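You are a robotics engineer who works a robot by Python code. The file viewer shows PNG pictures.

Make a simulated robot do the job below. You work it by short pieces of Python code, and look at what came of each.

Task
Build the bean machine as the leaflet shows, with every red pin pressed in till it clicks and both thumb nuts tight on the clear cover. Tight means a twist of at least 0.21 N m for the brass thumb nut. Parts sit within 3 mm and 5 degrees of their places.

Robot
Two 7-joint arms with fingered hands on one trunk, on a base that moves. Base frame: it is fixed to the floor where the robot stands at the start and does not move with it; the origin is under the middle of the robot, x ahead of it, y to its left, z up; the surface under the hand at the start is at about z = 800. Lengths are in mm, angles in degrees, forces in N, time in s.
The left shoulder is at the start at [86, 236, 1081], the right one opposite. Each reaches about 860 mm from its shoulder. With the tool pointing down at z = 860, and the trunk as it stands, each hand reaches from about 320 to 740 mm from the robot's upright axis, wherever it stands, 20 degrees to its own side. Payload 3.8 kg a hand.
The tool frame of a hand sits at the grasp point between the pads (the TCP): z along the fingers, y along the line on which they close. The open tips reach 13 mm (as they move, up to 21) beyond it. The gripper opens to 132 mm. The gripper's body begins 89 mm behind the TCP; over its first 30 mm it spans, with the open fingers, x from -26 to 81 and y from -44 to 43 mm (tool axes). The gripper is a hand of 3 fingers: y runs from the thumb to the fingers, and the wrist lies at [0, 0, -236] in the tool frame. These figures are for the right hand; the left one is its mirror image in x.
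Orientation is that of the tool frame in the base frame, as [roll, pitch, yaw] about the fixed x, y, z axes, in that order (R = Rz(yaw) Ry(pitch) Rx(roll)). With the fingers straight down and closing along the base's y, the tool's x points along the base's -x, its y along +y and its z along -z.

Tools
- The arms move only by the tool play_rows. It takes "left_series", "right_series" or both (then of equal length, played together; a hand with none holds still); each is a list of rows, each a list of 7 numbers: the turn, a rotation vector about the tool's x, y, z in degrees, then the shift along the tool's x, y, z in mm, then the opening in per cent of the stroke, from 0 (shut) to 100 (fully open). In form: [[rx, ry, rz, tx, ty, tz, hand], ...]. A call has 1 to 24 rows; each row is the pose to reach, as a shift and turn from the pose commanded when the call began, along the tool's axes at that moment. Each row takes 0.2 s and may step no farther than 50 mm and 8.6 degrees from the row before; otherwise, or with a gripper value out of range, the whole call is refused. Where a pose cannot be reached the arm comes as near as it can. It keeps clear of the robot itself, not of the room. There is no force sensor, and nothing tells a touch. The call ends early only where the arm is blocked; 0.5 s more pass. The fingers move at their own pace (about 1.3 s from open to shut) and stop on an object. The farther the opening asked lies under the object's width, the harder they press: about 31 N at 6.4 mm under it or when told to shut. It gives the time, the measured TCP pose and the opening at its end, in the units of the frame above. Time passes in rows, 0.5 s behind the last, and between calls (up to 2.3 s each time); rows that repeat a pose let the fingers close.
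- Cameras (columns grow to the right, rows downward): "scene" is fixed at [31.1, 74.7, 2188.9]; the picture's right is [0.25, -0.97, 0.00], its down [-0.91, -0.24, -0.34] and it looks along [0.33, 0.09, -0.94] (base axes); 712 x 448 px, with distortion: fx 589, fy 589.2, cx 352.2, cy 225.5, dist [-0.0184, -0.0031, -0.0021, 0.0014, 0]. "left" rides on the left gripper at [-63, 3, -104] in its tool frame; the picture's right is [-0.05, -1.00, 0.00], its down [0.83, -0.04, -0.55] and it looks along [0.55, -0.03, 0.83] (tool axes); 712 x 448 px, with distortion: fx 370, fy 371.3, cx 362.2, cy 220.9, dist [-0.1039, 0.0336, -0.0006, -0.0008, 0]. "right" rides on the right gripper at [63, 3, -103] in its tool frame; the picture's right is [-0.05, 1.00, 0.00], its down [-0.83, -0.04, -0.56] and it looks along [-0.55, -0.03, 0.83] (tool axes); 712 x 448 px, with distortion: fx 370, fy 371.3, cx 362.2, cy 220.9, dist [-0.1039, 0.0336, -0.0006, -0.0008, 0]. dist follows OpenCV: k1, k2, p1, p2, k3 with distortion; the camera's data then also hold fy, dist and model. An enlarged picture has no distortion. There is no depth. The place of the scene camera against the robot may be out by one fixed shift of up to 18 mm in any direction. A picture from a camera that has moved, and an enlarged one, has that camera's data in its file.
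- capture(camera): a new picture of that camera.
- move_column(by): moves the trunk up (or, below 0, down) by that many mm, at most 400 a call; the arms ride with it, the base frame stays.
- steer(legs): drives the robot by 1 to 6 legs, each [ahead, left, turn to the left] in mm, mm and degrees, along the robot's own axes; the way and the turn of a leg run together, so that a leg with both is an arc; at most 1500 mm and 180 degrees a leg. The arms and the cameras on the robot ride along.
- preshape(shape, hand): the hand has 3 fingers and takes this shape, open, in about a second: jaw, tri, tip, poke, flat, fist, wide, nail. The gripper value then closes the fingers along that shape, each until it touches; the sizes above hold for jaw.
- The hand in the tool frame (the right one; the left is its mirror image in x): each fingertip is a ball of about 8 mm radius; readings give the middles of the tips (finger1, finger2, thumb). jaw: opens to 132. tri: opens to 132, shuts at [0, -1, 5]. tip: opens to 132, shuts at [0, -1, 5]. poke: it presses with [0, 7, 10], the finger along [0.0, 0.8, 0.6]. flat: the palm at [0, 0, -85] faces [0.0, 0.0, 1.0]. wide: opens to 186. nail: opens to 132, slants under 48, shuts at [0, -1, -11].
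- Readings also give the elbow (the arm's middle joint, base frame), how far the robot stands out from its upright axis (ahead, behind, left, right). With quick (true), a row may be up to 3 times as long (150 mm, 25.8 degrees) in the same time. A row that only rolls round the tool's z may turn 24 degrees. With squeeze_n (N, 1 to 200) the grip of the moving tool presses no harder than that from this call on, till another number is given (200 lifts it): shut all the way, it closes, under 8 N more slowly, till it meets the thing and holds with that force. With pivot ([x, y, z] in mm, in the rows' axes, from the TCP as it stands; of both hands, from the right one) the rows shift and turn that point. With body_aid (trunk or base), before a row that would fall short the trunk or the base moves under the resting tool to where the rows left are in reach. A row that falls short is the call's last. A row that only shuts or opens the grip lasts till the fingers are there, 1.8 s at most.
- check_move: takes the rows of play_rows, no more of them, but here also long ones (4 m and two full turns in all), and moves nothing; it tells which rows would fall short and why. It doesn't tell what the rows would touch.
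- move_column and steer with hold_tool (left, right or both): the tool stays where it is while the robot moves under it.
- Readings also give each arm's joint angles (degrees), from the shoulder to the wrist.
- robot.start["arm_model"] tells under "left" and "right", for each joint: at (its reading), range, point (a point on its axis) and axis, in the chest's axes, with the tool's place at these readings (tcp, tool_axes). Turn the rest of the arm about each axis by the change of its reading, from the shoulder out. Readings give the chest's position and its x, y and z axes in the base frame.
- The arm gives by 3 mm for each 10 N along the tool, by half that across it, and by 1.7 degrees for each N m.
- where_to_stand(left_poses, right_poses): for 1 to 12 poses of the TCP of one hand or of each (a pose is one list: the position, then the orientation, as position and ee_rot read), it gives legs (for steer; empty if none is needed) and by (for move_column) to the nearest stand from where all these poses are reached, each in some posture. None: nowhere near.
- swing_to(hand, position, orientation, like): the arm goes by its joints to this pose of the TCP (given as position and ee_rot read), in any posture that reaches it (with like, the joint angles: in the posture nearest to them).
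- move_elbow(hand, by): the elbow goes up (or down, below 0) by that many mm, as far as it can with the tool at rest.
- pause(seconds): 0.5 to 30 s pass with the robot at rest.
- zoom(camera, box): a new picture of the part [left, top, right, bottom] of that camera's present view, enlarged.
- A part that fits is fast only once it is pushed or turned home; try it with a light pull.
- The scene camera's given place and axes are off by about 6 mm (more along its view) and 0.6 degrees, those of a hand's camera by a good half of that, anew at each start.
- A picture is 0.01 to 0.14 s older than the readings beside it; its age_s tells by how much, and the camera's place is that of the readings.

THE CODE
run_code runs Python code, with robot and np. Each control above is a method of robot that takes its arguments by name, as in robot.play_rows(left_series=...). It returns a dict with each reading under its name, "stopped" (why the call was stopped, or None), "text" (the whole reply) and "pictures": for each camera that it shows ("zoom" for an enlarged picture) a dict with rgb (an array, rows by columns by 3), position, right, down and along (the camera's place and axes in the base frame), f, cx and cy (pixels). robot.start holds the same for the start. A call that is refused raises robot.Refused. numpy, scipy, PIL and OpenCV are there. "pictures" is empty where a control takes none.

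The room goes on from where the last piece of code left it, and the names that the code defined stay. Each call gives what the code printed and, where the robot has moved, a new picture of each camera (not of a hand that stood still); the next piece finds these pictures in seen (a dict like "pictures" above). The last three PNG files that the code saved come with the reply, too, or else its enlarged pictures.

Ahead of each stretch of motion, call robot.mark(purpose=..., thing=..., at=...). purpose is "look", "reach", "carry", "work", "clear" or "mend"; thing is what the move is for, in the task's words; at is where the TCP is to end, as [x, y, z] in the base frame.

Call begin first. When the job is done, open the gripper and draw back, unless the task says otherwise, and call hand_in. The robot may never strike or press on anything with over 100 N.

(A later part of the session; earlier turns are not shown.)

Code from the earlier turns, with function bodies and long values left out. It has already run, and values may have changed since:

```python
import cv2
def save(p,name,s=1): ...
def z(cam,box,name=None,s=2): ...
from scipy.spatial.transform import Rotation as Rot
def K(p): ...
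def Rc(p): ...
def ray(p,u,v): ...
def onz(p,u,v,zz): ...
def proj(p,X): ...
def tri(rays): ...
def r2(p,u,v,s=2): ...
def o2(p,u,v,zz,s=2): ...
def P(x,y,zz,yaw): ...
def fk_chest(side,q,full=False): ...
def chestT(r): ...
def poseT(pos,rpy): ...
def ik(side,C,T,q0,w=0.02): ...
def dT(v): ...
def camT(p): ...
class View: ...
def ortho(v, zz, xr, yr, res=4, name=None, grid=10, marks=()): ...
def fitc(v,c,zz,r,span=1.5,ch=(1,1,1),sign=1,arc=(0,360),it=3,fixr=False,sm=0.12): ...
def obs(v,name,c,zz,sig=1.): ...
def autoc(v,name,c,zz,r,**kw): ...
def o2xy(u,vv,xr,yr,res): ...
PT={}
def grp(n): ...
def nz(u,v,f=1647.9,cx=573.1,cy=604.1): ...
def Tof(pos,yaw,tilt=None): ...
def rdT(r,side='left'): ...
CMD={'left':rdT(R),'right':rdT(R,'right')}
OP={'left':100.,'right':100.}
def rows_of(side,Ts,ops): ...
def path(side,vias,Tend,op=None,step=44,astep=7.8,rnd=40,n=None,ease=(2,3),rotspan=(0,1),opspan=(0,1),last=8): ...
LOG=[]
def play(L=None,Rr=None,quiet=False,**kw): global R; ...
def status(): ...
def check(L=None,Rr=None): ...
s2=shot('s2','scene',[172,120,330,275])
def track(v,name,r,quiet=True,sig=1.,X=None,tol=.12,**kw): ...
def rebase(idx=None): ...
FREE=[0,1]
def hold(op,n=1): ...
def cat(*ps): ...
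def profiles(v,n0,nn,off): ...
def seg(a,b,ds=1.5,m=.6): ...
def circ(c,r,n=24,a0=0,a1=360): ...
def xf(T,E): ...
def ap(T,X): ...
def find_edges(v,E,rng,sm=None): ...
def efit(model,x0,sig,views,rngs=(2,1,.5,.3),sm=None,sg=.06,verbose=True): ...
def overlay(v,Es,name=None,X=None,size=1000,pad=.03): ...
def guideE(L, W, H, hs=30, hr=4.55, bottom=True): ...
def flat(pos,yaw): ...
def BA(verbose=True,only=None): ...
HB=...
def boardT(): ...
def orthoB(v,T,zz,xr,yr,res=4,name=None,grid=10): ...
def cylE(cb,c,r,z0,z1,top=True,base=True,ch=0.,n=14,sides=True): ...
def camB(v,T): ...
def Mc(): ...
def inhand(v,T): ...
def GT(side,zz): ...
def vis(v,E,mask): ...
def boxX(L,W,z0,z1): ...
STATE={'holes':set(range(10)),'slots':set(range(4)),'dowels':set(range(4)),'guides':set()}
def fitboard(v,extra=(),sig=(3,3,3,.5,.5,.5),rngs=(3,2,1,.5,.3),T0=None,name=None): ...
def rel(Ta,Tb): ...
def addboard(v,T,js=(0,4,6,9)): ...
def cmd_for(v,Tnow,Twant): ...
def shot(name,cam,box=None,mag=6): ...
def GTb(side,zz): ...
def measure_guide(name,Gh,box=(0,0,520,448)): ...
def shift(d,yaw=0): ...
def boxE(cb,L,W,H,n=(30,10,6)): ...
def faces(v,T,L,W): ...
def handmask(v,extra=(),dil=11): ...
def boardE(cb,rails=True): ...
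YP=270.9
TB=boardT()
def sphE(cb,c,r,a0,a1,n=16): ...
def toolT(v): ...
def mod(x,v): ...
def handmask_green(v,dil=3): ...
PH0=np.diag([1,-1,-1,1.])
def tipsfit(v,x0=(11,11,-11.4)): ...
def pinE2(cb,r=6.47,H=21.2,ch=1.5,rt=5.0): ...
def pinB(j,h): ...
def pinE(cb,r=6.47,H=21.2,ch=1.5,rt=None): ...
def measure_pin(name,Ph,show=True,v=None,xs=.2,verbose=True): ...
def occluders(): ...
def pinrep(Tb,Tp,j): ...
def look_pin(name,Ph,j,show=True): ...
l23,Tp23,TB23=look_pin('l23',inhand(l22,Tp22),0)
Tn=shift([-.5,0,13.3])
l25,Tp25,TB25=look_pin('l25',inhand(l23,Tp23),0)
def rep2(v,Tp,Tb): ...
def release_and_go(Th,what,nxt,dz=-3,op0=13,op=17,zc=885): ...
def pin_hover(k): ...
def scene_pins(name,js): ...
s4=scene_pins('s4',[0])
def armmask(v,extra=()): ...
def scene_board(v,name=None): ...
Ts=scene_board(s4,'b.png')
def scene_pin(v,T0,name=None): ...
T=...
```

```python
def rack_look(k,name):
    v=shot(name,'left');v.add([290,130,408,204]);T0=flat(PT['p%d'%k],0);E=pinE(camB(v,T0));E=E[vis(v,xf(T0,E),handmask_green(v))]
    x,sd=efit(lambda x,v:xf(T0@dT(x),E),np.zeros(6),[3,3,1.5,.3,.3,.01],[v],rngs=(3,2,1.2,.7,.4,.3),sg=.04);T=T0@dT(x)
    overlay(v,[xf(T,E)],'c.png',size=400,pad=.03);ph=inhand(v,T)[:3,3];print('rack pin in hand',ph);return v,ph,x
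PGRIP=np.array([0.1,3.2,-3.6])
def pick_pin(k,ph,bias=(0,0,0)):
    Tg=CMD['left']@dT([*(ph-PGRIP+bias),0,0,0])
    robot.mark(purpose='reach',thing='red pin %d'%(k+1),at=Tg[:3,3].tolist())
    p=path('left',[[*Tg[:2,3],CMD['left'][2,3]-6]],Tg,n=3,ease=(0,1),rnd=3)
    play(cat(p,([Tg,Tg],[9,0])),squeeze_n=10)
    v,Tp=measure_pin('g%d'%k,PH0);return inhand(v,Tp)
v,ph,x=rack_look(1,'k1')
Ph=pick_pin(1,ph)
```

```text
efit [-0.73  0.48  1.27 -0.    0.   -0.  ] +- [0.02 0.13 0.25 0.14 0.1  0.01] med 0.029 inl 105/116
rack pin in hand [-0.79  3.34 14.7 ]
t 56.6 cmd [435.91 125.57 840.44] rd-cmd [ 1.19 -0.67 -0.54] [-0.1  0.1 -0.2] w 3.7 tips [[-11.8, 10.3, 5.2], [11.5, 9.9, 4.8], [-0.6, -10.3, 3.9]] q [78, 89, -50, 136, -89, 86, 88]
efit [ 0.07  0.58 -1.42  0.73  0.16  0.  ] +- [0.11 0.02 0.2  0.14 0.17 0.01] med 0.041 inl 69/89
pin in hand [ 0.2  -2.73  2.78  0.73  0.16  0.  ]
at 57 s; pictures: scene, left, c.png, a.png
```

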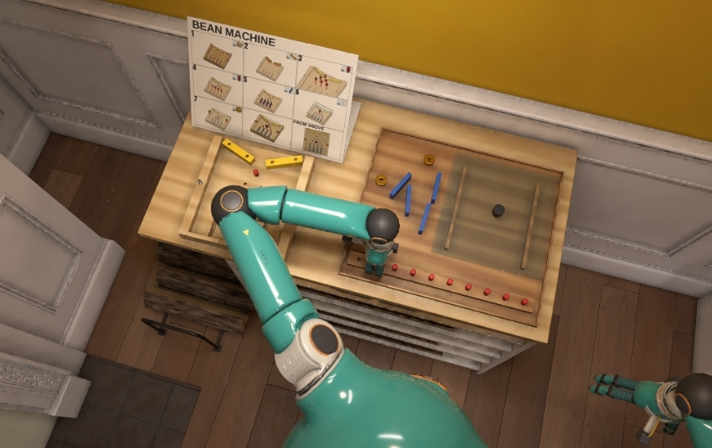

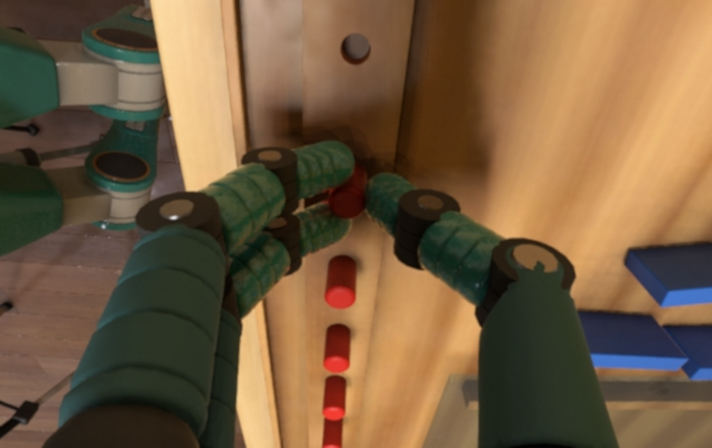

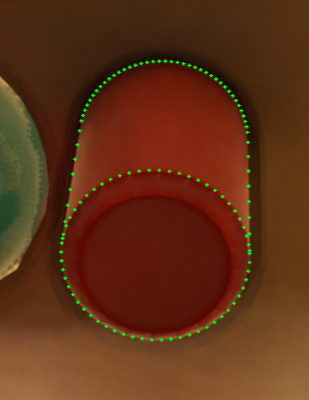

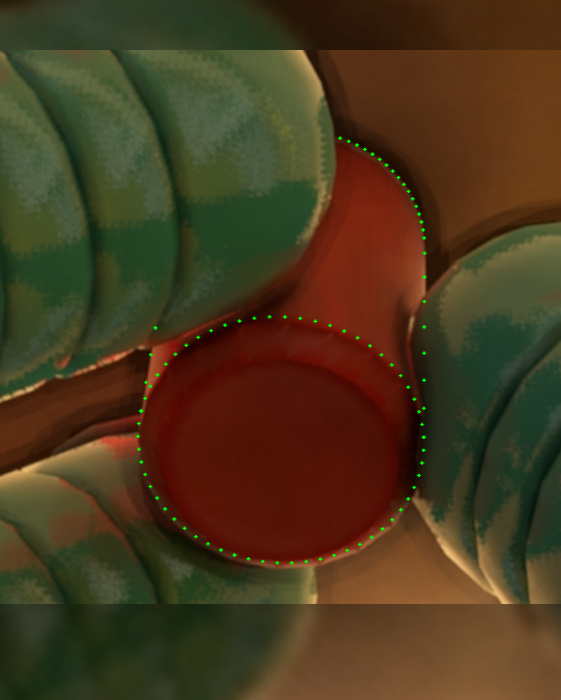

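```python
HOVB=np.array([.3,-.2,1.6])
def carry_pin(k,j,Ph,lean=1.0):
    P_=Ph@dT([0,0,-8.5,0,0,0])@dT([0,-.4,0,lean,0,0])@dT([0,0,8.5,0,0,0])
    e=rel(np.diag([1,-1,-1,1.]),P_);P_=np.diag([1,-1,-1,1.])@dT([*e[:3],e[3],e[4]*.5,0])
    Th=TB@pinB(j,12.5)@np.linalg.inv(P_);Th[:3,3]+=HOVB;c=CMD['left'][:3,3];d=c-Th[:3,3];d[2]=0;d/=np.linalg.norm(d)
    robot.mark(purpose='carry',thing='red pin %d'%(k+1),at=Th[:3,3].tolist())
    play(path('left',[[c[0],c[1],900],[Th[0,3]+10*d[0],Th[1,3]+10*d[1],900]],Th,rnd=35,rotspan=(.15,.9),ease=(3,3)));FREE.append(len(LOG)-1)
    v,Tp,Tb=look_pin('h%d'%k,Ph,j);rep2(v,Tp,Tb);return v,Tp,Tb
def placed_pin(v,Tb,j,name=None):
    T0=Tb@pinB(j,0);v.coverX(ap(T0,boxX(13,13,-21,0)),6,pad=2)
    ex=[ap(Tb,np.vstack([circ([*HB[i][:2],zz],6.5,10)[:,:3] for zz in (1,21.2)])) for i in STATE['pins'] if i!=j and np.linalg.norm(camB(v,Tb)-HB[i])<np.linalg.norm(camB(v,Tb)-HB[j])]
    E=pinE(camB(v,T0));E=E[vis(v,xf(T0,E),handmask(v,ex,5))]
    if len(E)<40: print('pin',j,'hidden');return
    x,sd=efit(lambda x,v:xf(T0@dT(x),E),np.zeros(6),[1,1,1.5,3,3,.01],[v],rngs=(1.5,1,.6,.4,.3),sg=.04,verbose=False);T=T0@dT(x)
    if name: overlay(v,[xf(T,E)],name,pad=.03,size=500)
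    print('placed pin',j,'n',len(E),'sdz %.2f'%sd[2],end=' ');pinrep(Tb,T,j);return T
v,Tp,Tb=carry_pin(1,1,Ph)
placed_pin(v,Tb,0,'b.png');
```

```text
t 59.9 cmd [558.1  500.48 852.82] rd-cmd [ 0.7   1.42 -0.92] [-0.02 -0.13  0.03] w 2.5 tips [[-12.0, 8.9, 4.6], [11.2, 8.0, 4.4], [-0.3, -7.6, 3.4]] q [65, 118, -70, 81, -60, 69, 0]
efit [-0.16 -1.27  0.5   2.99 -1.44 -0.  ] +- [0.13 0.02 0.22 0.19 0.27 0.01] med 0.049 inl 52/65
pin in hand [-0.24 -4.45  3.38  3.72 -1.28 -0.05]
efit [-0.49 -0.35  0.32 -0.15 -0.25  0.01] +- [0.02 0.02 0.03 0.03 0.02 0.02] med 0.041 inl 212/234
shoulder [-1.09  0.34 12.69] tip [-0.82  0.17  4.9 ] lean [-2.03  1.21]
h1 tcp in board [34.5  21.54 30.36] cmd z 852.82 defl -2.06 top [30.16 21.79 33.87]
placed pin 0 n 46 sdz 1.10 shoulder [-0.63  1.55 -0.67] tip [-0.53  1.92 -8.46] lean [-0.69 -2.7 ]
at 60 s; pictures: scene, left, a.png, b.png
```

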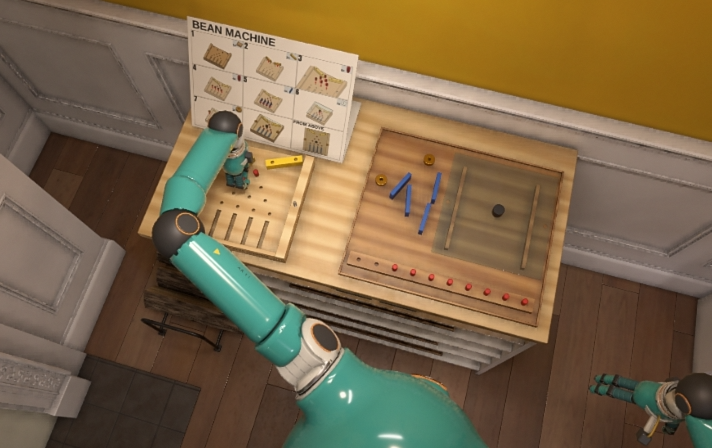

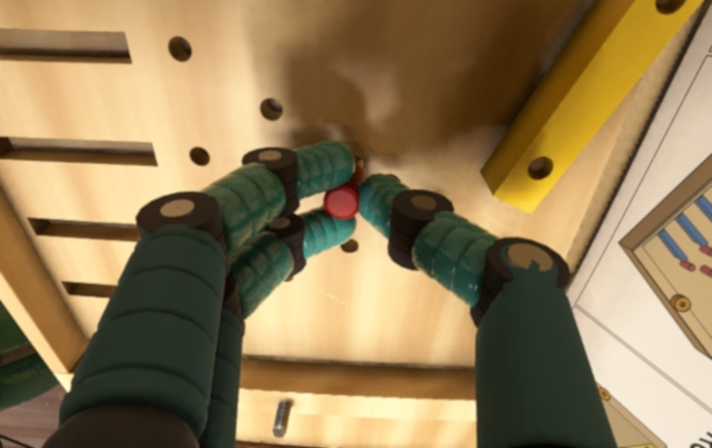

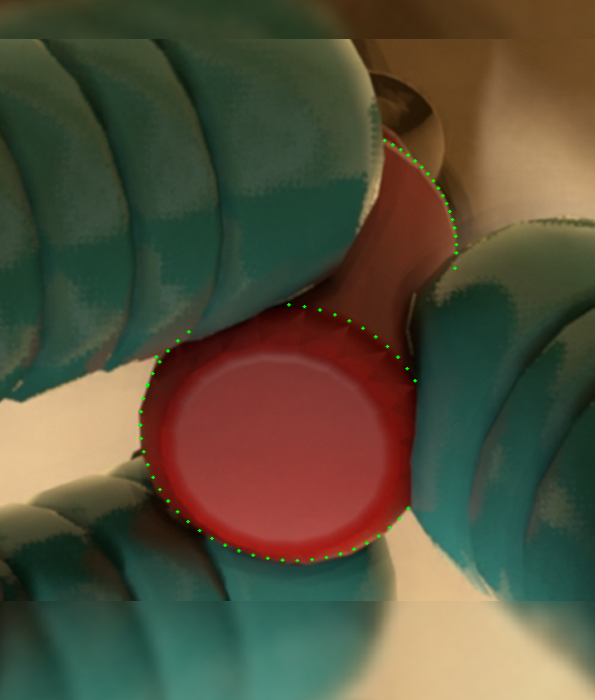

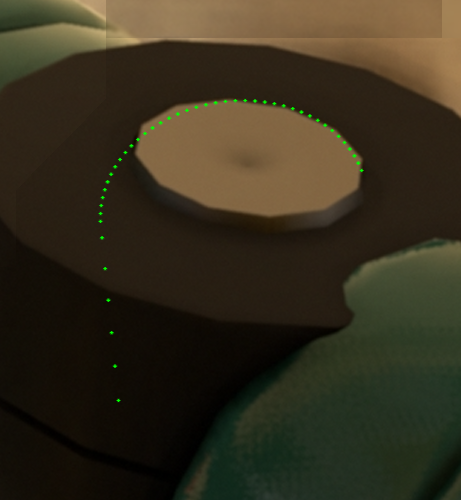

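```python
POLY=[np.array([(30,448),(45,420),(100,290),(138,225),(135,205),(170,188),(215,190),(246,165),(246,150),(275,145),(300,148),(335,138),(358,150),(358,235),(305,275),(265,305),(243,330),(240,448)]),np.array([(358,175),(385,172),(420,188),(452,195),(460,215),(495,238),(530,234),(570,255),(572,290),(615,448),(474,448),(472,320),(418,270),(392,262),(390,232),(360,215)])]
_hm=handmask;USEPOLY=True
def handmask(v,extra=(),dil=9):
    m=_hm(v,extra,dil)
    if USEPOLY:
        p=np.zeros_like(m);cv2.fillPoly(p,POLY,1);m=m|cv2.dilate(p,np.ones((dil,dil),np.uint8))
    return m
def align_cmd(v,Tp,Tb,j,h,gx=1.,gy=.4):
    D=np.linalg.inv(Tb)@Tp;ax=D[:3,2];rv=np.cross(ax*[gx,gy,0]+[0,0,1],[0,0,1]);Rm=Rot.from_rotvec(rv).as_matrix()
    tip=ap(D,[0,0,-29]);W=D.copy();W[:3,:3]=Rm@D[:3,:3];W[:3,3]=HB[j]+[0,0,h-7.8]+W[:3,2]*29
    return cmd_for(v,Tp,Tb@W)
addboard(v,Tb)
Tn=align_cmd(v,Tp,Tb,1,10.0);print(rel(CMD['left'],Tn))
play(path('left',[],Tn,n=2,ease=(0,0)))
v,Tp,Tb=look_pin('h1b',inhand(v,Tp),1);rep2(v,Tp,Tb)
```

```text
[ 0.39 -1.8   2.78 -2.03 -0.48 -0.  ]
t 60.6 cmd [559.82 500.11 849.99] rd-cmd [ 1.38  0.49 -1.39] [-0.1  -0.26 -0.06] w 2.5 tips [[-12.0, 8.9, 4.6], [11.2, 8.0, 4.4], [-0.3, -7.6, 3.4]] q [65, 115, -68, 79, -61, 72, 1]
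efit [-0.13  0.04  0.34  0.19 -0.16 -0.  ] +- [0.13 0.03 0.23 0.2  0.3  0.01] med 0.052 inl 54/64
pin in hand [-0.25 -4.47  3.44  3.91 -1.44 -0.07]
efit [-0.67 -0.01  0.62 -0.15 -0.2  -0.01] +- [0.03 0.02 0.04 0.03 0.02 0.02] med 0.039 inl 201/229
shoulder [ 0.34 -0.55 10.49] tip [ 0.37 -0.68  2.7 ] lean [-0.26  1.  ]
h1b tcp in board [36.48 20.6  27.98] cmd z 849.99 defl -1.61 top [32.24 20.83 31.69]
at 61 s; pictures: scene, a.png
```

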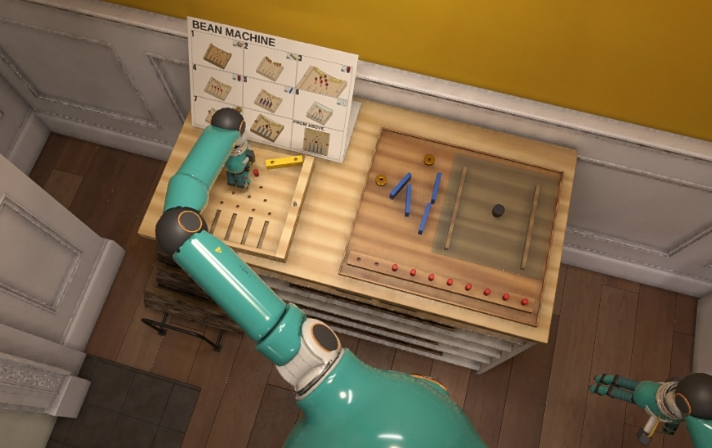

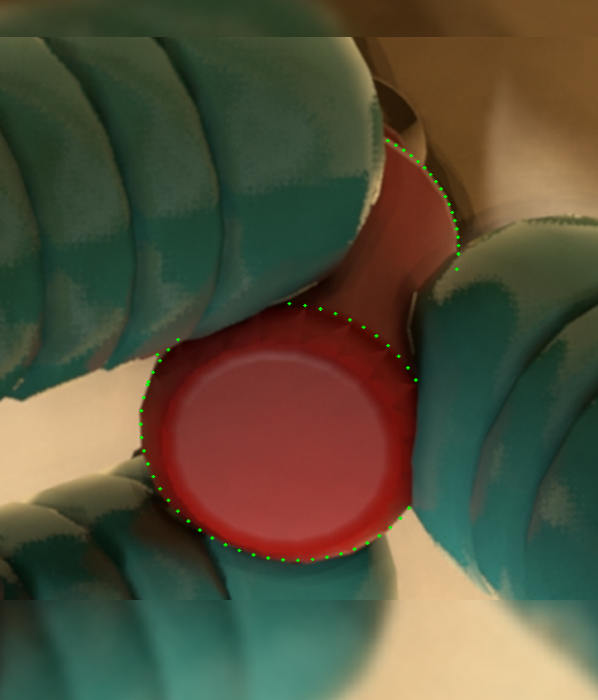

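```python
def insert_pin(k,j,v,Tp,Tb,gain=.7,over=12.5):
    D=np.linalg.inv(Tb)@Tp;tip=ap(D,[0,0,-29])-HB[j];sh=ap(D,[0,0,-21.2])[2];z0=CMD['left'][2,3]-sh
    Tn=shift(TB[:3,:3]@np.array([-gain*tip[0],-gain*tip[1],-(sh-1.5)]))
    robot.mark(purpose='work',thing='press red pin %d till it clicks'%(k+1),at=[*Tn[:2,3],z0-over])
    Ta=Tn.copy();Ta[2,3]=z0+max(9.3,sh-2.5);Tm=Tn.copy();Tm[2,3]=z0+5.5
    play(([Ta,Tm,Tn],[0]*3))
    v,Tp,Tb=look_pin('i%d'%k,inhand(v,Tp),j);rep2(v,Tp,Tb)
    if ap(np.linalg.inv(Tb)@Tp,[0,0,-21.2])[2]>6.6: print('NOT ENTERED');return v,Tp,Tb,None
    Tn=CMD['left'].copy();Tn[2,3]=z0-over
    play(path('left',[],Tn,n=4,ease=(0,1)))
    v,Tp,Tb=look_pin('j%d'%k,inhand(v,Tp),j);rep2(v,Tp,Tb);return v,Tp,Tb,z0
v,Tp,Tb,z0=insert_pin(1,1,v,Tp,Tb)
```

```text
t 61.6 cmd [559.55 500.59 841.  ] rd-cmd [ 1.45 -0.79  1.1 ] [-0.1  -0.36  0.04] w 2.4 tips [[-12.0, 8.9, 4.6], [11.2, 8.0, 4.4], [-0.3, -7.6, 3.4]] q [65, 115, -69, 79, -61, 71, 1]
efit [-0.09 -0.11  0.85  0.31  1.25 -0.  ] +- [0.12 0.03 0.22 0.17 0.24 0.01] med 0.035 inl 59/66
pin in hand [-0.04 -4.69  4.03  4.23 -0.19  0.02]
efit [ 0.08  0.74  0.06 -0.12 -0.16  0.02] +- [0.03 0.02 0.03 0.03 0.02 0.02] med 0.039 inl 201/228
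shoulder [-0.02  0.03  4.87] tip [ 0.08  0.07 -2.93] lean [-0.71 -0.3 ]
i1 tcp in board [36.15 20.92 21.75] cmd z 841.0 defl 1.16 top [31.72 20.92 26.06]
t 62.7 cmd [559.55 500.59 827.  ] rd-cmd [ 2.45 -0.79  7.2 ] [-0.   -0.16  0.04] w 3.4 tips [[-11.3, 8.5, 3.9], [11.7, 6.7, 3.2], [-0.9, -7.2, 3.1]] q [64, 114, -69, 78, -61, 70, 1]
efit [ 0.03 -0.73  1.35 -1.89 -7.42  0.  ] +- [0.17 0.05 0.31 0.31 0.64 0.01] med 0.064 inl 26/49
pin in hand [-1.   -5.24  5.07  2.36 -7.6  -0.4 ]
efit [ 0.01  1.03 -0.85  0.06 -0.1   0.  ] +- [0.02 0.02 0.03 0.03 0.02 0.02] med 0.022 inl 194/204
shoulder [-0.19 -1.53 -2.78] tip [ -0.34  -2.51 -10.51] lean [1.14 7.22]
j1 tcp in board [37.16 21.19 12.87] cmd z 827.0 defl 6.27 top [32.23 22.14 18.25]
at 63 s; pictures: scene, left, a.png
```

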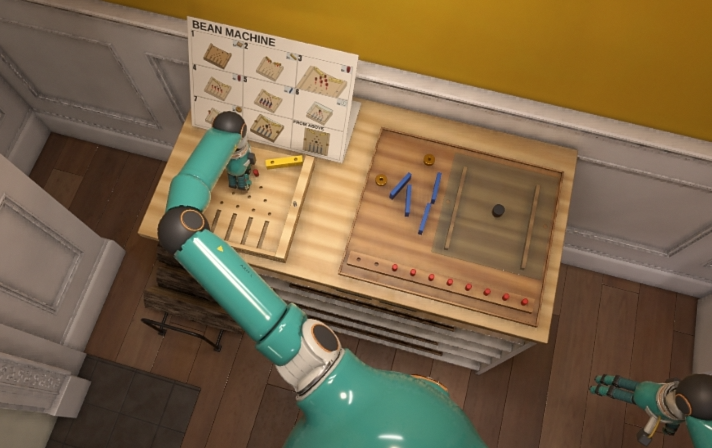

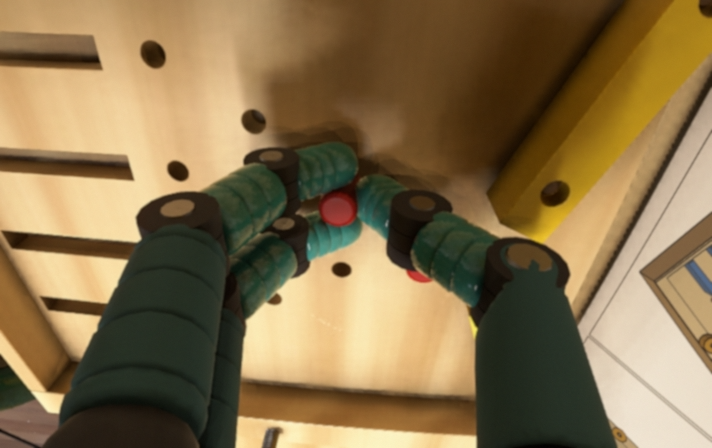

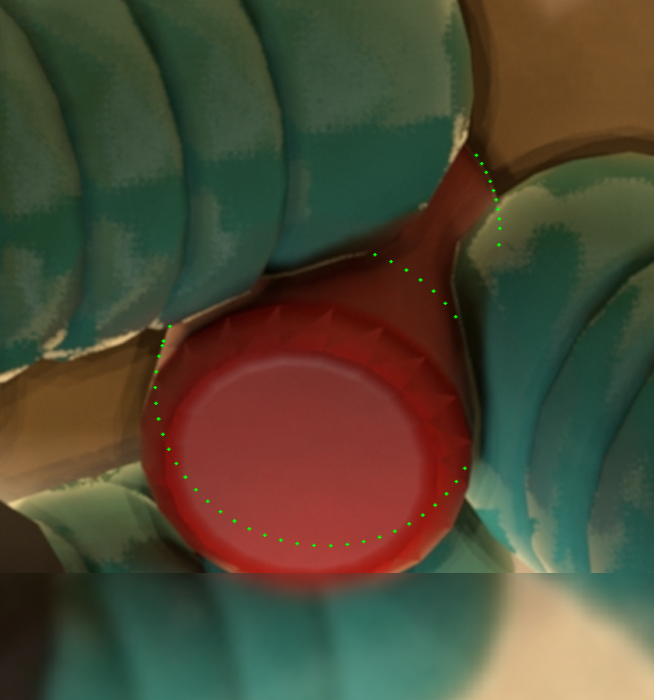

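```python
v.add([285,165,403,239])
_,Tp=measure_pin('j1',inhand(v,Tb@pinB(1,0.3)),v=v);pinrep(Tb,Tp,1);rep2(v,Tp,Tb)
v.add([370,240,488,314])
T0=Tb@pinB(0,0);overlay(v,[xf(T0,pinE(camB(v,T0)))],'b.png',size=700);
```

```text
efit [-0.11  0.14 -0.1   0.59 -2.37 -0.  ] +- [0.14 0.03 0.19 0.29 0.38 0.01] med 0.032 inl 61/64
pin in hand [-0.42 -5.61  8.33  4.09 -2.74 -0.32]
shoulder [ 0.28 -0.34  0.34] tip [ 0.36 -0.66 -7.45] lean [-0.59  2.37]
j1 tcp in board [37.16 21.19 12.87] cmd z 827.0 defl 6.27 top [32.06 21.54 21.52]
at 63 s; pictures: a.png, b.png
```

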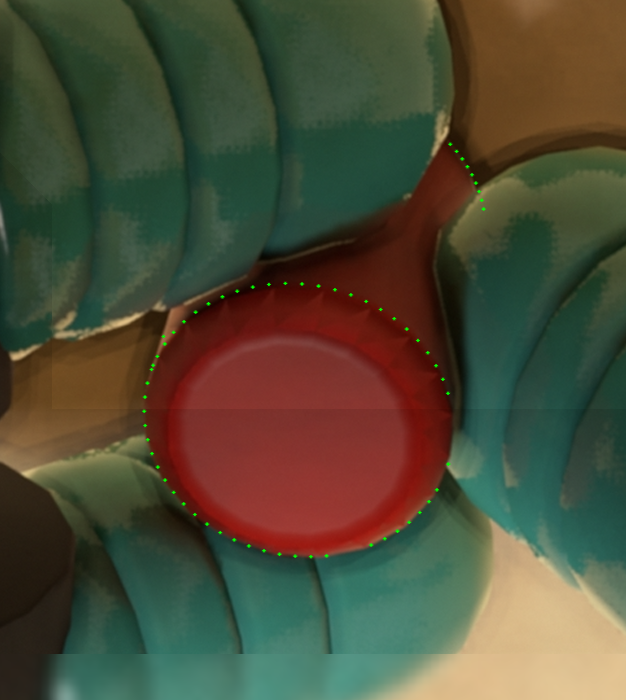

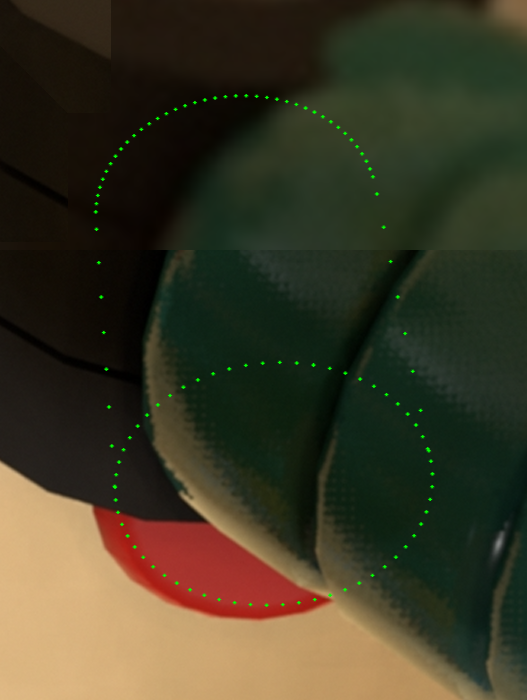

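```python
def measure_pin(name,Ph,show=True,v=None,xs=.2,verbose=True):
    if v is None: v=shot(name,'left');v.add([288,158,406,232])
    P_=Ph.copy();mid=ap(P_,[0,0,-8.5]);cb=Mc()[:3,3];r_=(mid-cb)/(mid-cb)[0]
    P_[:3,3]+=r_*(0.1-mid[0])
    up=dT([0,0,8.5,0,0,0]);mask=handmask_green(v,2);sig=(xs,2,1.5,5,3,.01);best=None
    for dz in (0,2,4,-1.5):
        T0=toolT(v)@P_@dT([0,0,-8.5+dz,0,0,0]);x=np.zeros(6)
        for rngs in ((1.5,1.,.6),(.4,.3,.2)):
            T1=T0@dT(x)@up;E=pinE(camB(v,T1));E=E[vis(v,xf(T1,E),mask)];xb=x.copy()
            x,sd=efit(lambda y,v:xf(T0@dT(y)@up,E),xb*[0,1,1,1,1,0],sig,[v],rngs=rngs,sg=.04,verbose=False)
        T=T0@dT(x)@up;m=find_edges(v,xf(T,E),.25);e=((v.norm(xf(T,E)[:,:3])-m[0])*m[1]).sum(1)*m[3]
        c=v.sample(ap(T,circ([0,0,-.5],5.6,40)[:,:3]));red=((c[:,0]>1.6*c[:,1])).mean()
        c=v.sample(ap(T,circ([0,0,-1.5],7.3,20,-60,60)[:,:3]));red2=((c[:,0]>1.9*c[:,1])).mean()
        sc_=((np.abs(e)<.12)*m[2]).sum()/len(E)+red-red2
        if best is None or sc_>best[0]+.02: best=(sc_,T,E,sd)
    sc_,T,E,sd=best
    if show: overlay(v,[xf(T,E)],'a.png',size=600,pad=.05)
    if verbose: print('pin in hand',rel(np.diag([1,-1,-1,1.]),inhand(v,T)),'score %.2f'%sc_)
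    return v,T
def pull_pin(k,j,v,Tp,Tb,pull=2.5):
    t_=ap(np.linalg.inv(Tb),toolT(v)[:3,3]);Tn=shift([-.5,0,0]);Tn[2,3]=t_[2]+1.2+820.4+1.9+pull
    robot.mark(purpose='work',thing='light pull on red pin %d'%(k+1),at=Tn[:3,3].tolist())
    play(path('left',[],Tn,n=2,ease=(0,0)))
    v,Tp,Tb=look_pin('u%d'%k,inhand(v,Tp)@dT([0,0,-1,0,0,0]),j);rep2(v,Tp,Tb)
    ok=ap(np.linalg.inv(Tb),Tp[:3,3])[2]<22.5;print('HOLDS' if ok else 'CAME OUT');return v,Tp,Tb,ok
v,Tp,Tb,ok=pull_pin(1,1,v,Tp,Tb)
if ok:
    STATE['holes']-={1};STATE['pins'].add(1)
    release_and_go(pin_hover(2),'red pin 2','red pin 3',dz=-2.2,zc=890)
    v,ph,x=rack_look(2,'k2')
    s5=shot('s5','scene',[190,130,320,250]);Ts=scene_board(s5)
    for j in (0,1): pinrep(Ts,scene_pin(s5,Ts@pinB(j,0)),j)
```

```text
t 63.4 cmd [559.05 500.59 838.87] rd-cmd [ 1.95  1.01 -1.47] [-0.11  0.14  0.04] w 1.6 tips [[-11.5, 7.4, 5.3], [11.6, 5.6, 3.2], [-0.9, -7.2, 3.1]] q [64, 114, -69, 79, -61, 71, 1]
pin in hand [-0.32 -5.61  6.46  6.83 -2.15 -0.27] score 1.80
efit [ 0.03  0.44  0.36  0.07 -0.06  0.03] +- [0.02 0.02 0.03 0.04 0.02 0.02] med 0.027 inl 197/222
shoulder [-0.01 -0.11  0.47] tip [ 0.4  -0.36 -7.32] lean [-3.01  1.89]
u1 tcp in board [36.04 21.31 14.81] cmd z 838.87 defl -3.66 top [30.88 21.59 21.63]
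HOLDS
t 68.0 cmd [435.51  79.69 858.74] rd-cmd [ 1.19 -0.29 -0.14] [0.1 0.2 0. ] w 22.1 tips [[-11.9, 18.6, 5.8], [11.6, 18.5, 5.2], [-0.6, -20.3, 4.2]] q [85, 80, -52, 133, -88, 92, 94]
efit [-1.19 -0.45  1.54 -0.03  0.04 -0.  ] +- [0.02 0.12 0.24 0.13 0.1  0.01] med 0.023 inl 110/116
rack pin in hand [-0.14  2.98 15.02]
efit [-0.04 -0.02 -0.02] +- [0.03 0.02 0.01] med 0.051 inl 238/324
shoulder [0.17 0.11 0.04] tip [ 0.56  0.34 -7.75] lean [-2.87 -1.68]
shoulder [-0.59  0.83  0.02] tip [-0.31  1.07 -7.77] lean [-2.03 -1.73]
at 68 s; pictures: scene, left, a.png, c.png
```

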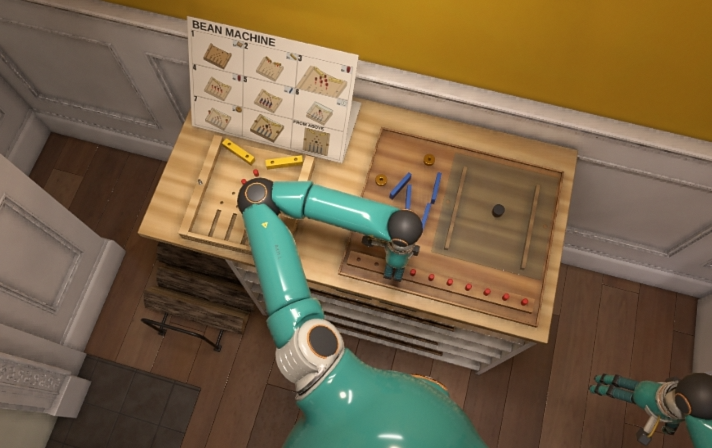

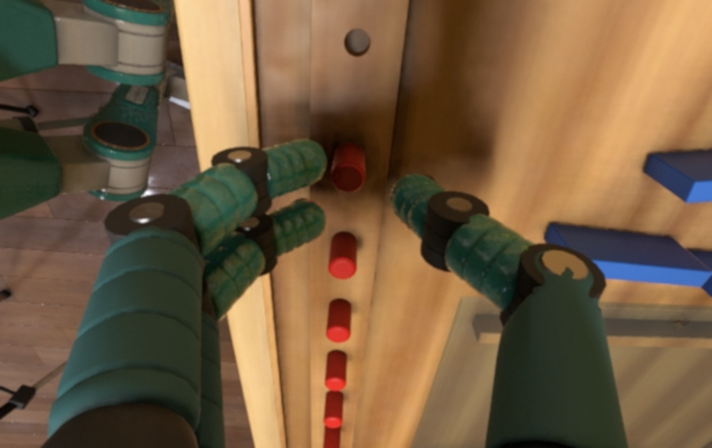

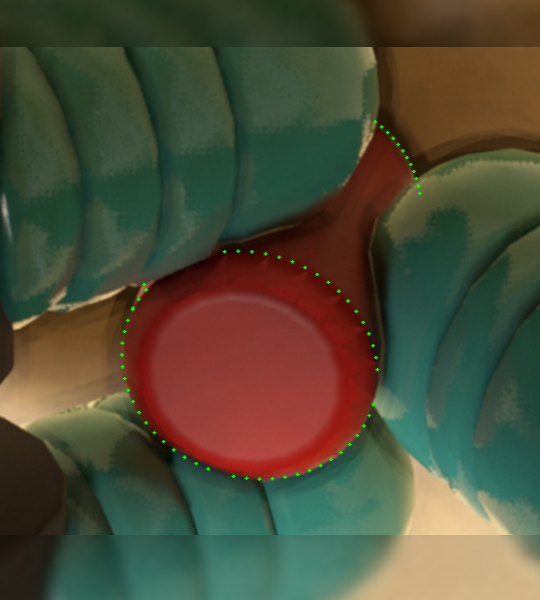

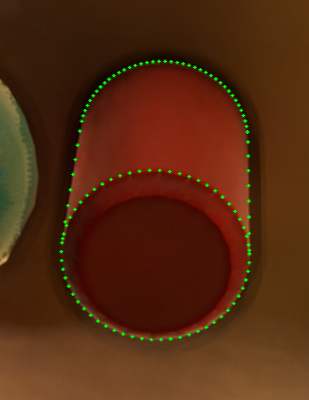

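```python
def carry_pin(k,j,Ph):
    e=rel(np.diag([1,-1,-1,1.]),Ph);P_=np.diag([1,-1,-1,1.])@dT([-.1,-4.3,e[2]+.6,3.7,-.5,0])
    Th=TB@pinB(j,11.8)@np.linalg.inv(P_);Th[:3,3]+=HOVB;c=CMD['left'][:3,3];d=c-Th[:3,3];d[2]=0;d/=np.linalg.norm(d)
    robot.mark(purpose='carry',thing='red pin %d'%(k+1),at=Th[:3,3].tolist())
    play(path('left',[[c[0],c[1],900],[Th[0,3]+10*d[0],Th[1,3]+10*d[1],900]],Th,rnd=35,rotspan=(.15,.9),ease=(3,3)));FREE.append(len(LOG)-1)
    v,Tp,Tb=look_pin('h%d'%k,P_,j);rep2(v,Tp,Tb);return v,Tp,Tb
HOVB=np.array([.5,-.3,1.8])
Ph=pick_pin(2,ph)
v,Tp,Tb=carry_pin(2,2,Ph)
placed_pin(v,Tb,0,'b.png');placed_pin(v,Tb,1,'c.png');
```

```text
t 70.5 cmd [435.73  79.93 840.12] rd-cmd [ 1.67 -0.13 -1.12] [-0.1  0.2 -0.1] w 2.6 tips [[-11.6, 8.8, 5.2], [12.6, 9.6, 5.1], [0.6, -9.7, 4.4]] q [83, 79, -53, 133, -90, 91, 94]
pin in hand [-0.02 -2.19  3.84  0.18 -0.27 -0.  ] score 1.64
t 73.7 cmd [559.75 458.14 850.49] rd-cmd [ 0.15  0.86 -1.29] [ 0.   -0.1   0.04] w 1.2 tips [[-11.6, 5.8, 5.4], [12.6, 9.6, 5.1], [0.0, -8.5, 3.4]] q [65, 116, -65, 86, -65, 72, 9]
pin in hand [ 0.52 -3.64  3.71  3.68  2.61  0.18] score 1.70
efit [-0.63 -0.18  0.14 -0.01 -0.05 -0.03] +- [0.03 0.03 0.04 0.04 0.02 0.02] med 0.024 inl 167/182
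shoulder [-0.34  0.5  10.03] tip [-0.35  0.92  2.24] lean [ 0.08 -3.06]
h2 tcp in board [ 35.08 -21.08  27.26] cmd z 850.49 defl -2.83 top [ 31.69 -21.63  31.2 ]
placed pin 0 n 116 sdz 0.23 shoulder [-0.21  0.06  0.9 ] tip [ 0.05  0.23 -6.89] lean [-1.9  -1.22]
placed pin 1 n 116 sdz 0.24 shoulder [-0.24  0.07  0.54] tip [ 0.2   0.02 -7.25] lean [-3.23  0.36]
at 74 s; pictures: scene, left, a.png, b.png, c.png
```

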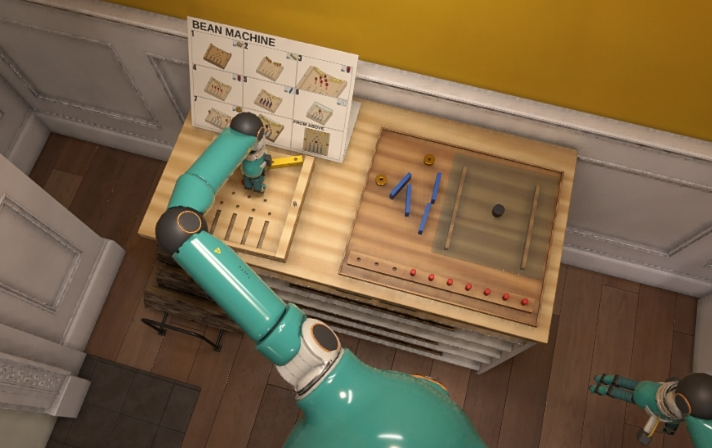

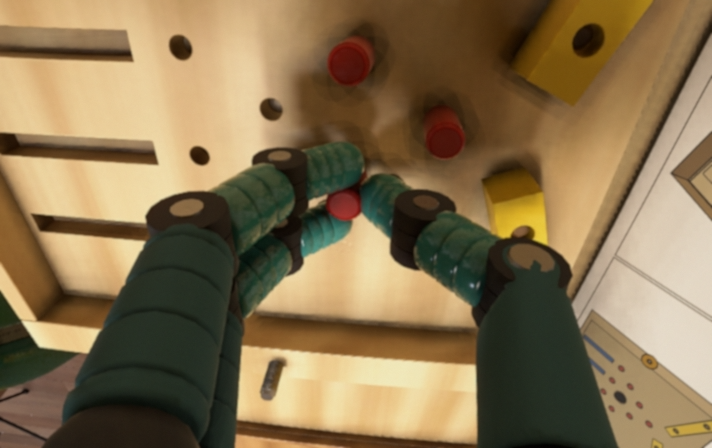

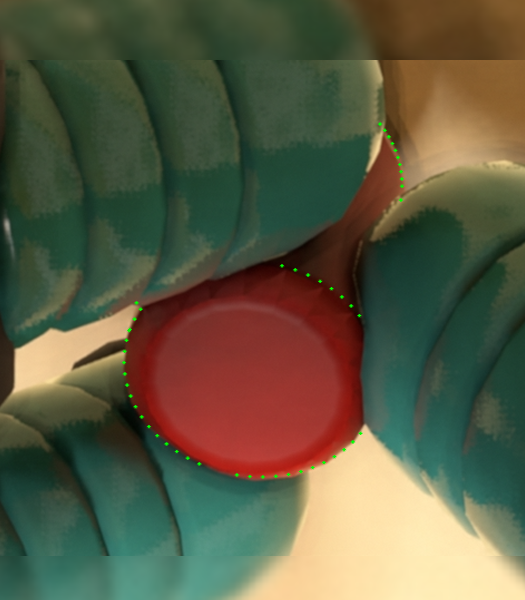

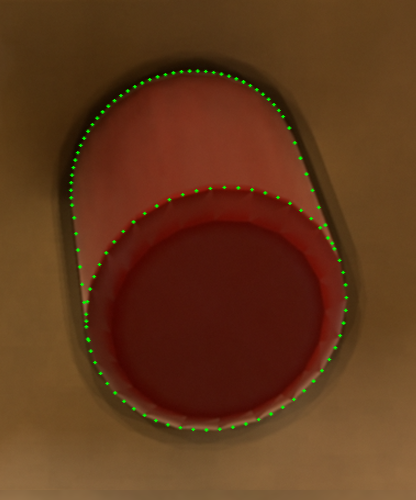

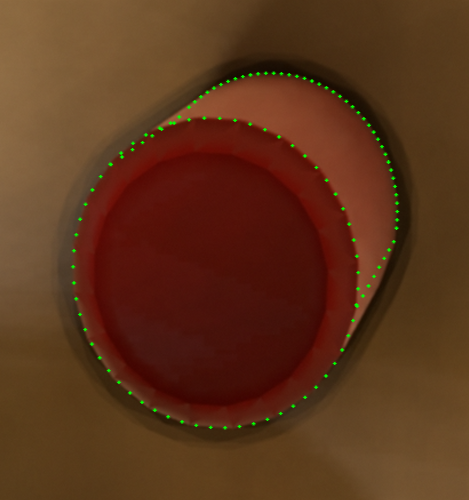

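```python
def joint_pin(j,pairs,Tinit=None):
    P0=pinB(j,0) if Tinit is None else Tinit;TT={v.name:T for v,T in pairs}
    def mod(x,v):
        T0=TT[v.name]@P0;cb=camB(v,T0);r=x[6]
        if v.cam=='scene':
            d=np.degrees(np.arctan2(cb[1],cb[0]));r=x[8];E=np.vstack([cylE(cb,[0,0],r,-x[7],0,top=False,ch=1.5,n=20),circ([0,0,-1.5],r,20,d+95,d+265),circ([0,0,0],4.8,30)])
        else: E=pinE(cb,r,x[7])
        return xf(T0@dT(x[:6]),E)
    x,sd=efit(mod,[0,0,0,0,0,0,6.5,21.2,6.45],[2,2,2,4,4,.01,.1,.5,.15],[v for v,T in pairs],rngs=(1.5,1,.6,.4),sg=.05)
    D=P0@dT(x[:6]);print('  top',ap(D,[0,0,0])-HB[j],'shoulder',ap(D,[0,0,-x[7]])-HB[j])
vh,Tph,Tbh=v,Tp,Tb
joint_pin(0,[(s5,Ts),(v,Tb)]);
s6=shot('s6','scene',[205,130,320,250]);orthoB(s6,TB,21.2,(-50,140),(-125,125),5,'b.png',20);
```

```text
efit [ 0.55 -0.86  0.43  1.97  1.24 -0.    6.5  21.22  6.38] +- [0.03 0.03 0.08 0.13 0.14 0.01 0.02 0.15 0.03] med 0.035 inl 166/202
  top [-0.86 -0.55 21.63] shoulder [-0.13 -0.09  0.43]
at 74 s; pictures: b.png
```

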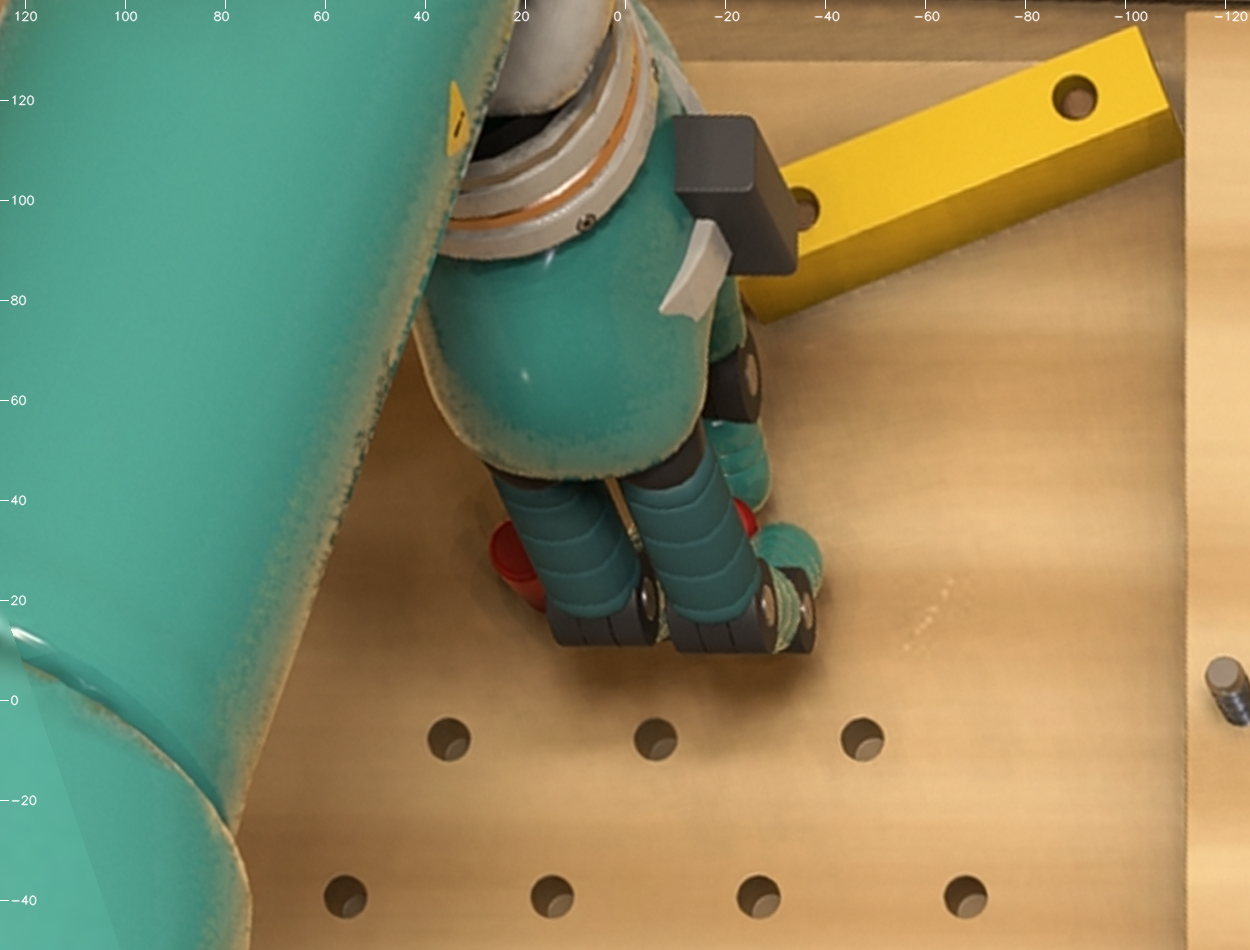

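```python
def insert_pin(k,j,v,Tp,Tb,gain=.75,over=12.):
    D=np.linalg.inv(Tb)@Tp;tip=ap(D,[0,0,-27])-HB[j];sh=ap(D,[0,0,-21.2])[2];z0=CMD['left'][2,3]-sh
    Tn=shift(TB[:3,:3]@np.array([-gain*tip[0],-gain*tip[1],-(sh-1.5)]))
    robot.mark(purpose='work',thing='press red pin %d till it clicks'%(k+1),at=[*Tn[:2,3],z0-over])
    Ta=Tn.copy();Ta[2,3]=z0+max(min(9.3,sh-.3),sh-2.5);Tm=Tn.copy();Tm[2,3]=z0+5.5
    play(([Ta,Tm,Tn],[0]*3))
    v,Tp,Tb=look_pin('i%d'%k,inhand(v,Tp),j);rep2(v,Tp,Tb)
    if ap(np.linalg.inv(Tb)@Tp,[0,0,-21.2])[2]>6.6: print('NOT ENTERED');return v,Tp,Tb,None
    Tn=CMD['left'].copy();Tn[2,3]=z0-over;Ph=inhand(v,Tp)
    play(path('left',[],Tn,n=4,ease=(0,1)))
    v,Tp,Tb=look_pin('j%d'%k,Ph@dT([0,0,1.5,0,0,0]),j);rep2(v,Tp,Tb);return v,Tp,Tb,z0
def pull_pin(k,j,v,Tp,Tb,pull=2.5,dx=.4):
    t_=ap(np.linalg.inv(Tb),toolT(v)[:3,3]);Tn=shift([dx,0,0]);Tn[2,3]=t_[2]+1.2+820.4+1.9+pull
    robot.mark(purpose='work',thing='light pull on red pin %d'%(k+1),at=Tn[:3,3].tolist())
    play(path('left',[],Tn,n=3,ease=(0,1)))
    v,Tp,Tb=look_pin('u%d'%k,inhand(v,Tp)@dT([0,0,-1.5,0,0,0]),j);rep2(v,Tp,Tb)
    ok=ap(np.linalg.inv(Tb),Tp[:3,3])[2]<22.5;print('HOLDS' if ok else 'CAME OUT');return v,Tp,Tb,ok
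addboard(vh,Tbh)
v,Tp,Tb,z0=insert_pin(2,2,vh,Tph,Tbh)
if z0: v,Tp,Tb,ok=pull_pin(2,2,v,Tp,Tb,pull=6.3)
```

```text
t 74.8 cmd [560.02 457.54 841.96] rd-cmd [ 0.78 -0.84  2.64] [ 0.   -0.1   0.14] w 1.7 tips [[-12.3, 4.9, 4.3], [12.6, 9.6, 5.1], [0.5, -8.2, 3.1]] q [65, 115, -65, 86, -65, 71, 10]
pin in hand [ 1.02 -3.88  4.73  3.47  5.51  0.37] score 1.84
efit [ 0.17 -0.65  0.66 -0.09 -0.18 -0.04] +- [0.03 0.02 0.04 0.05 0.02 0.02] med 0.027 inl 169/196
shoulder [-0.04  0.22  6.28] tip [-0.08  1.06 -1.47] lean [ 0.28 -6.13]
i2 tcp in board [ 35.63 -21.96  22.4 ] cmd z 841.96 defl 0.84 top [ 32.06 -23.05  27.36]
t 75.9 cmd [560.02 457.54 828.46] rd-cmd [ 2.38 -0.54  5.34] [ 0.01 -0.3   0.24] w 2.4 tips [[-11.3, 1.9, 2.2], [11.4, 7.8, 4.2], [0.1, -6.2, 1.6]] q [64, 114, -66, 86, -65, 70, 9]
pin in hand [ 1.17 -5.34  7.95 -1.1   6.26  0.38] score 1.53
efit [ 0.46  0.32  0.5  -0.26 -0.26  0.07] +- [0.04 0.03 0.06 0.04 0.02 0.02] med 0.040 inl 159/183
shoulder [-1.58  0.43  0.45] tip [-2.21  1.38 -7.27] lean [ 4.61 -6.96]
j2 tcp in board [ 36.97 -21.86  13.19] cmd z 828.46 defl 5.12 top [ 32.13 -23.14  21.42]
t 77.0 cmd [560.42 457.54 842.99] rd-cmd [ 1.38  0.06 -4.69] [-0.1  -0.    0.05] w 0.8 tips [[-13.1, 1.5, 4.1], [12.5, 7.6, 5.7], [0.1, -6.2, 1.6]] q [64, 115, -65, 86, -65, 71, 10]
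pin in hand [ 0.59 -5.15  6.18 -4.26  3.61  0.51] score 1.39
efit [ 0.26  1.68 -0.14 -0.07 -0.15 -0.01] +- [0.04 0.03 0.05 0.07 0.03 0.02] med 0.020 inl 147/169
shoulder [-3.12 -0.22  3.  ] tip [-4.21  0.32 -4.71] lean [ 8.03 -3.96]
u2 tcp in board [ 36.59 -22.05  17.44] cmd z 842.99 defl -5.15 top [ 31.86 -22.68  23.94]
CAME OUT
at 77 s; pictures: scene, left, a.png
```

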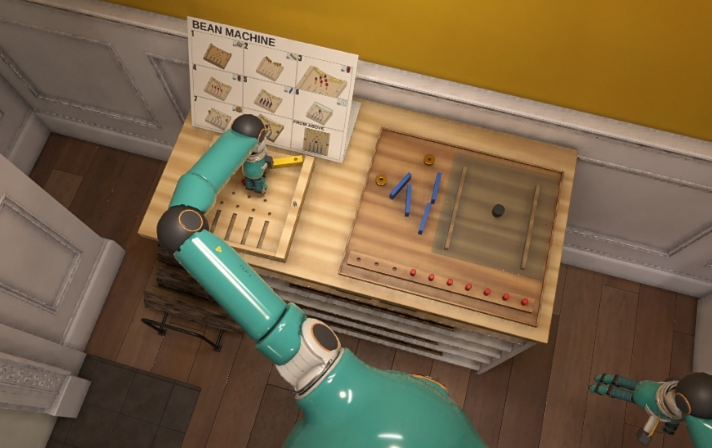

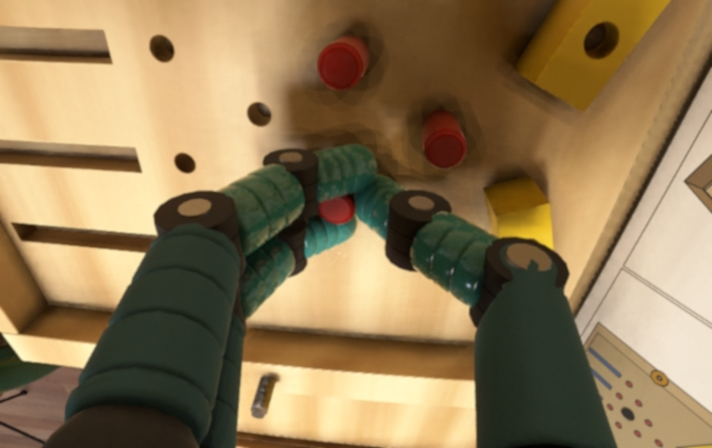

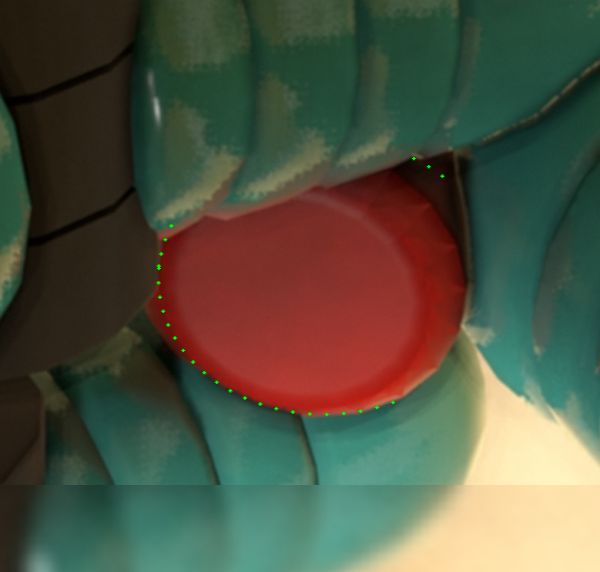

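```python
T1=shift([-.5,.6,-3.0])
robot.mark(purpose='mend',thing='red pin 3, not latched',at=T1[:3,3].tolist())
play(([T1,T1,shift([-1,.8,-1])],[0,13,13]))
v=shot('m2','left');v.add([288,150,406,224])
for b in ([0,0,178,112],[0,84,178,196],[134,0,312,112],[134,84,312,196],[134,336,312,448],[0,252,178,364],[267,336,445,448]): v.add(b)
Tb=fitboard(v,occluders());USEPOLY=False
T=placed_pin(v,Tb,2,'a.png');USEPOLY=True;rep2(v,T,Tb);print(rel(np.diag([1,-1,-1,1.]),inhand(v,T)))
```

```text
t 78.7 cmd [559.42 458.34 841.99] rd-cmd [ 0.28  1.26 -2.29] [ 0.   -0.    0.15] w 19.6 tips [[-11.7, 21.3, 5.8], [11.9, 19.6, 4.9], [0.4, -18.3, 4.1]] q [64, 115, -65, 86, -65, 71, 9]
efit [ 0.82 -0.65 -0.58 -0.24 -0.17 -0.37] +- [0.09 0.08 0.18 0.09 0.06 0.07] med 0.028 inl 52/152
placed pin 2 n 116 sdz 0.87 shoulder [ 0.33 -0.68  0.51] tip [ 0.23 -0.76 -7.29] lean [0.69 0.64]
m2 tcp in board [ 34.13 -21.13  19.53] cmd z 841.99 defl -2.05 top [ 32.58 -21.44  21.71]
[ 0.27 -1.7   2.07  3.16 -1.37 -0.52]
at 79 s; pictures: scene, left, a.png
```

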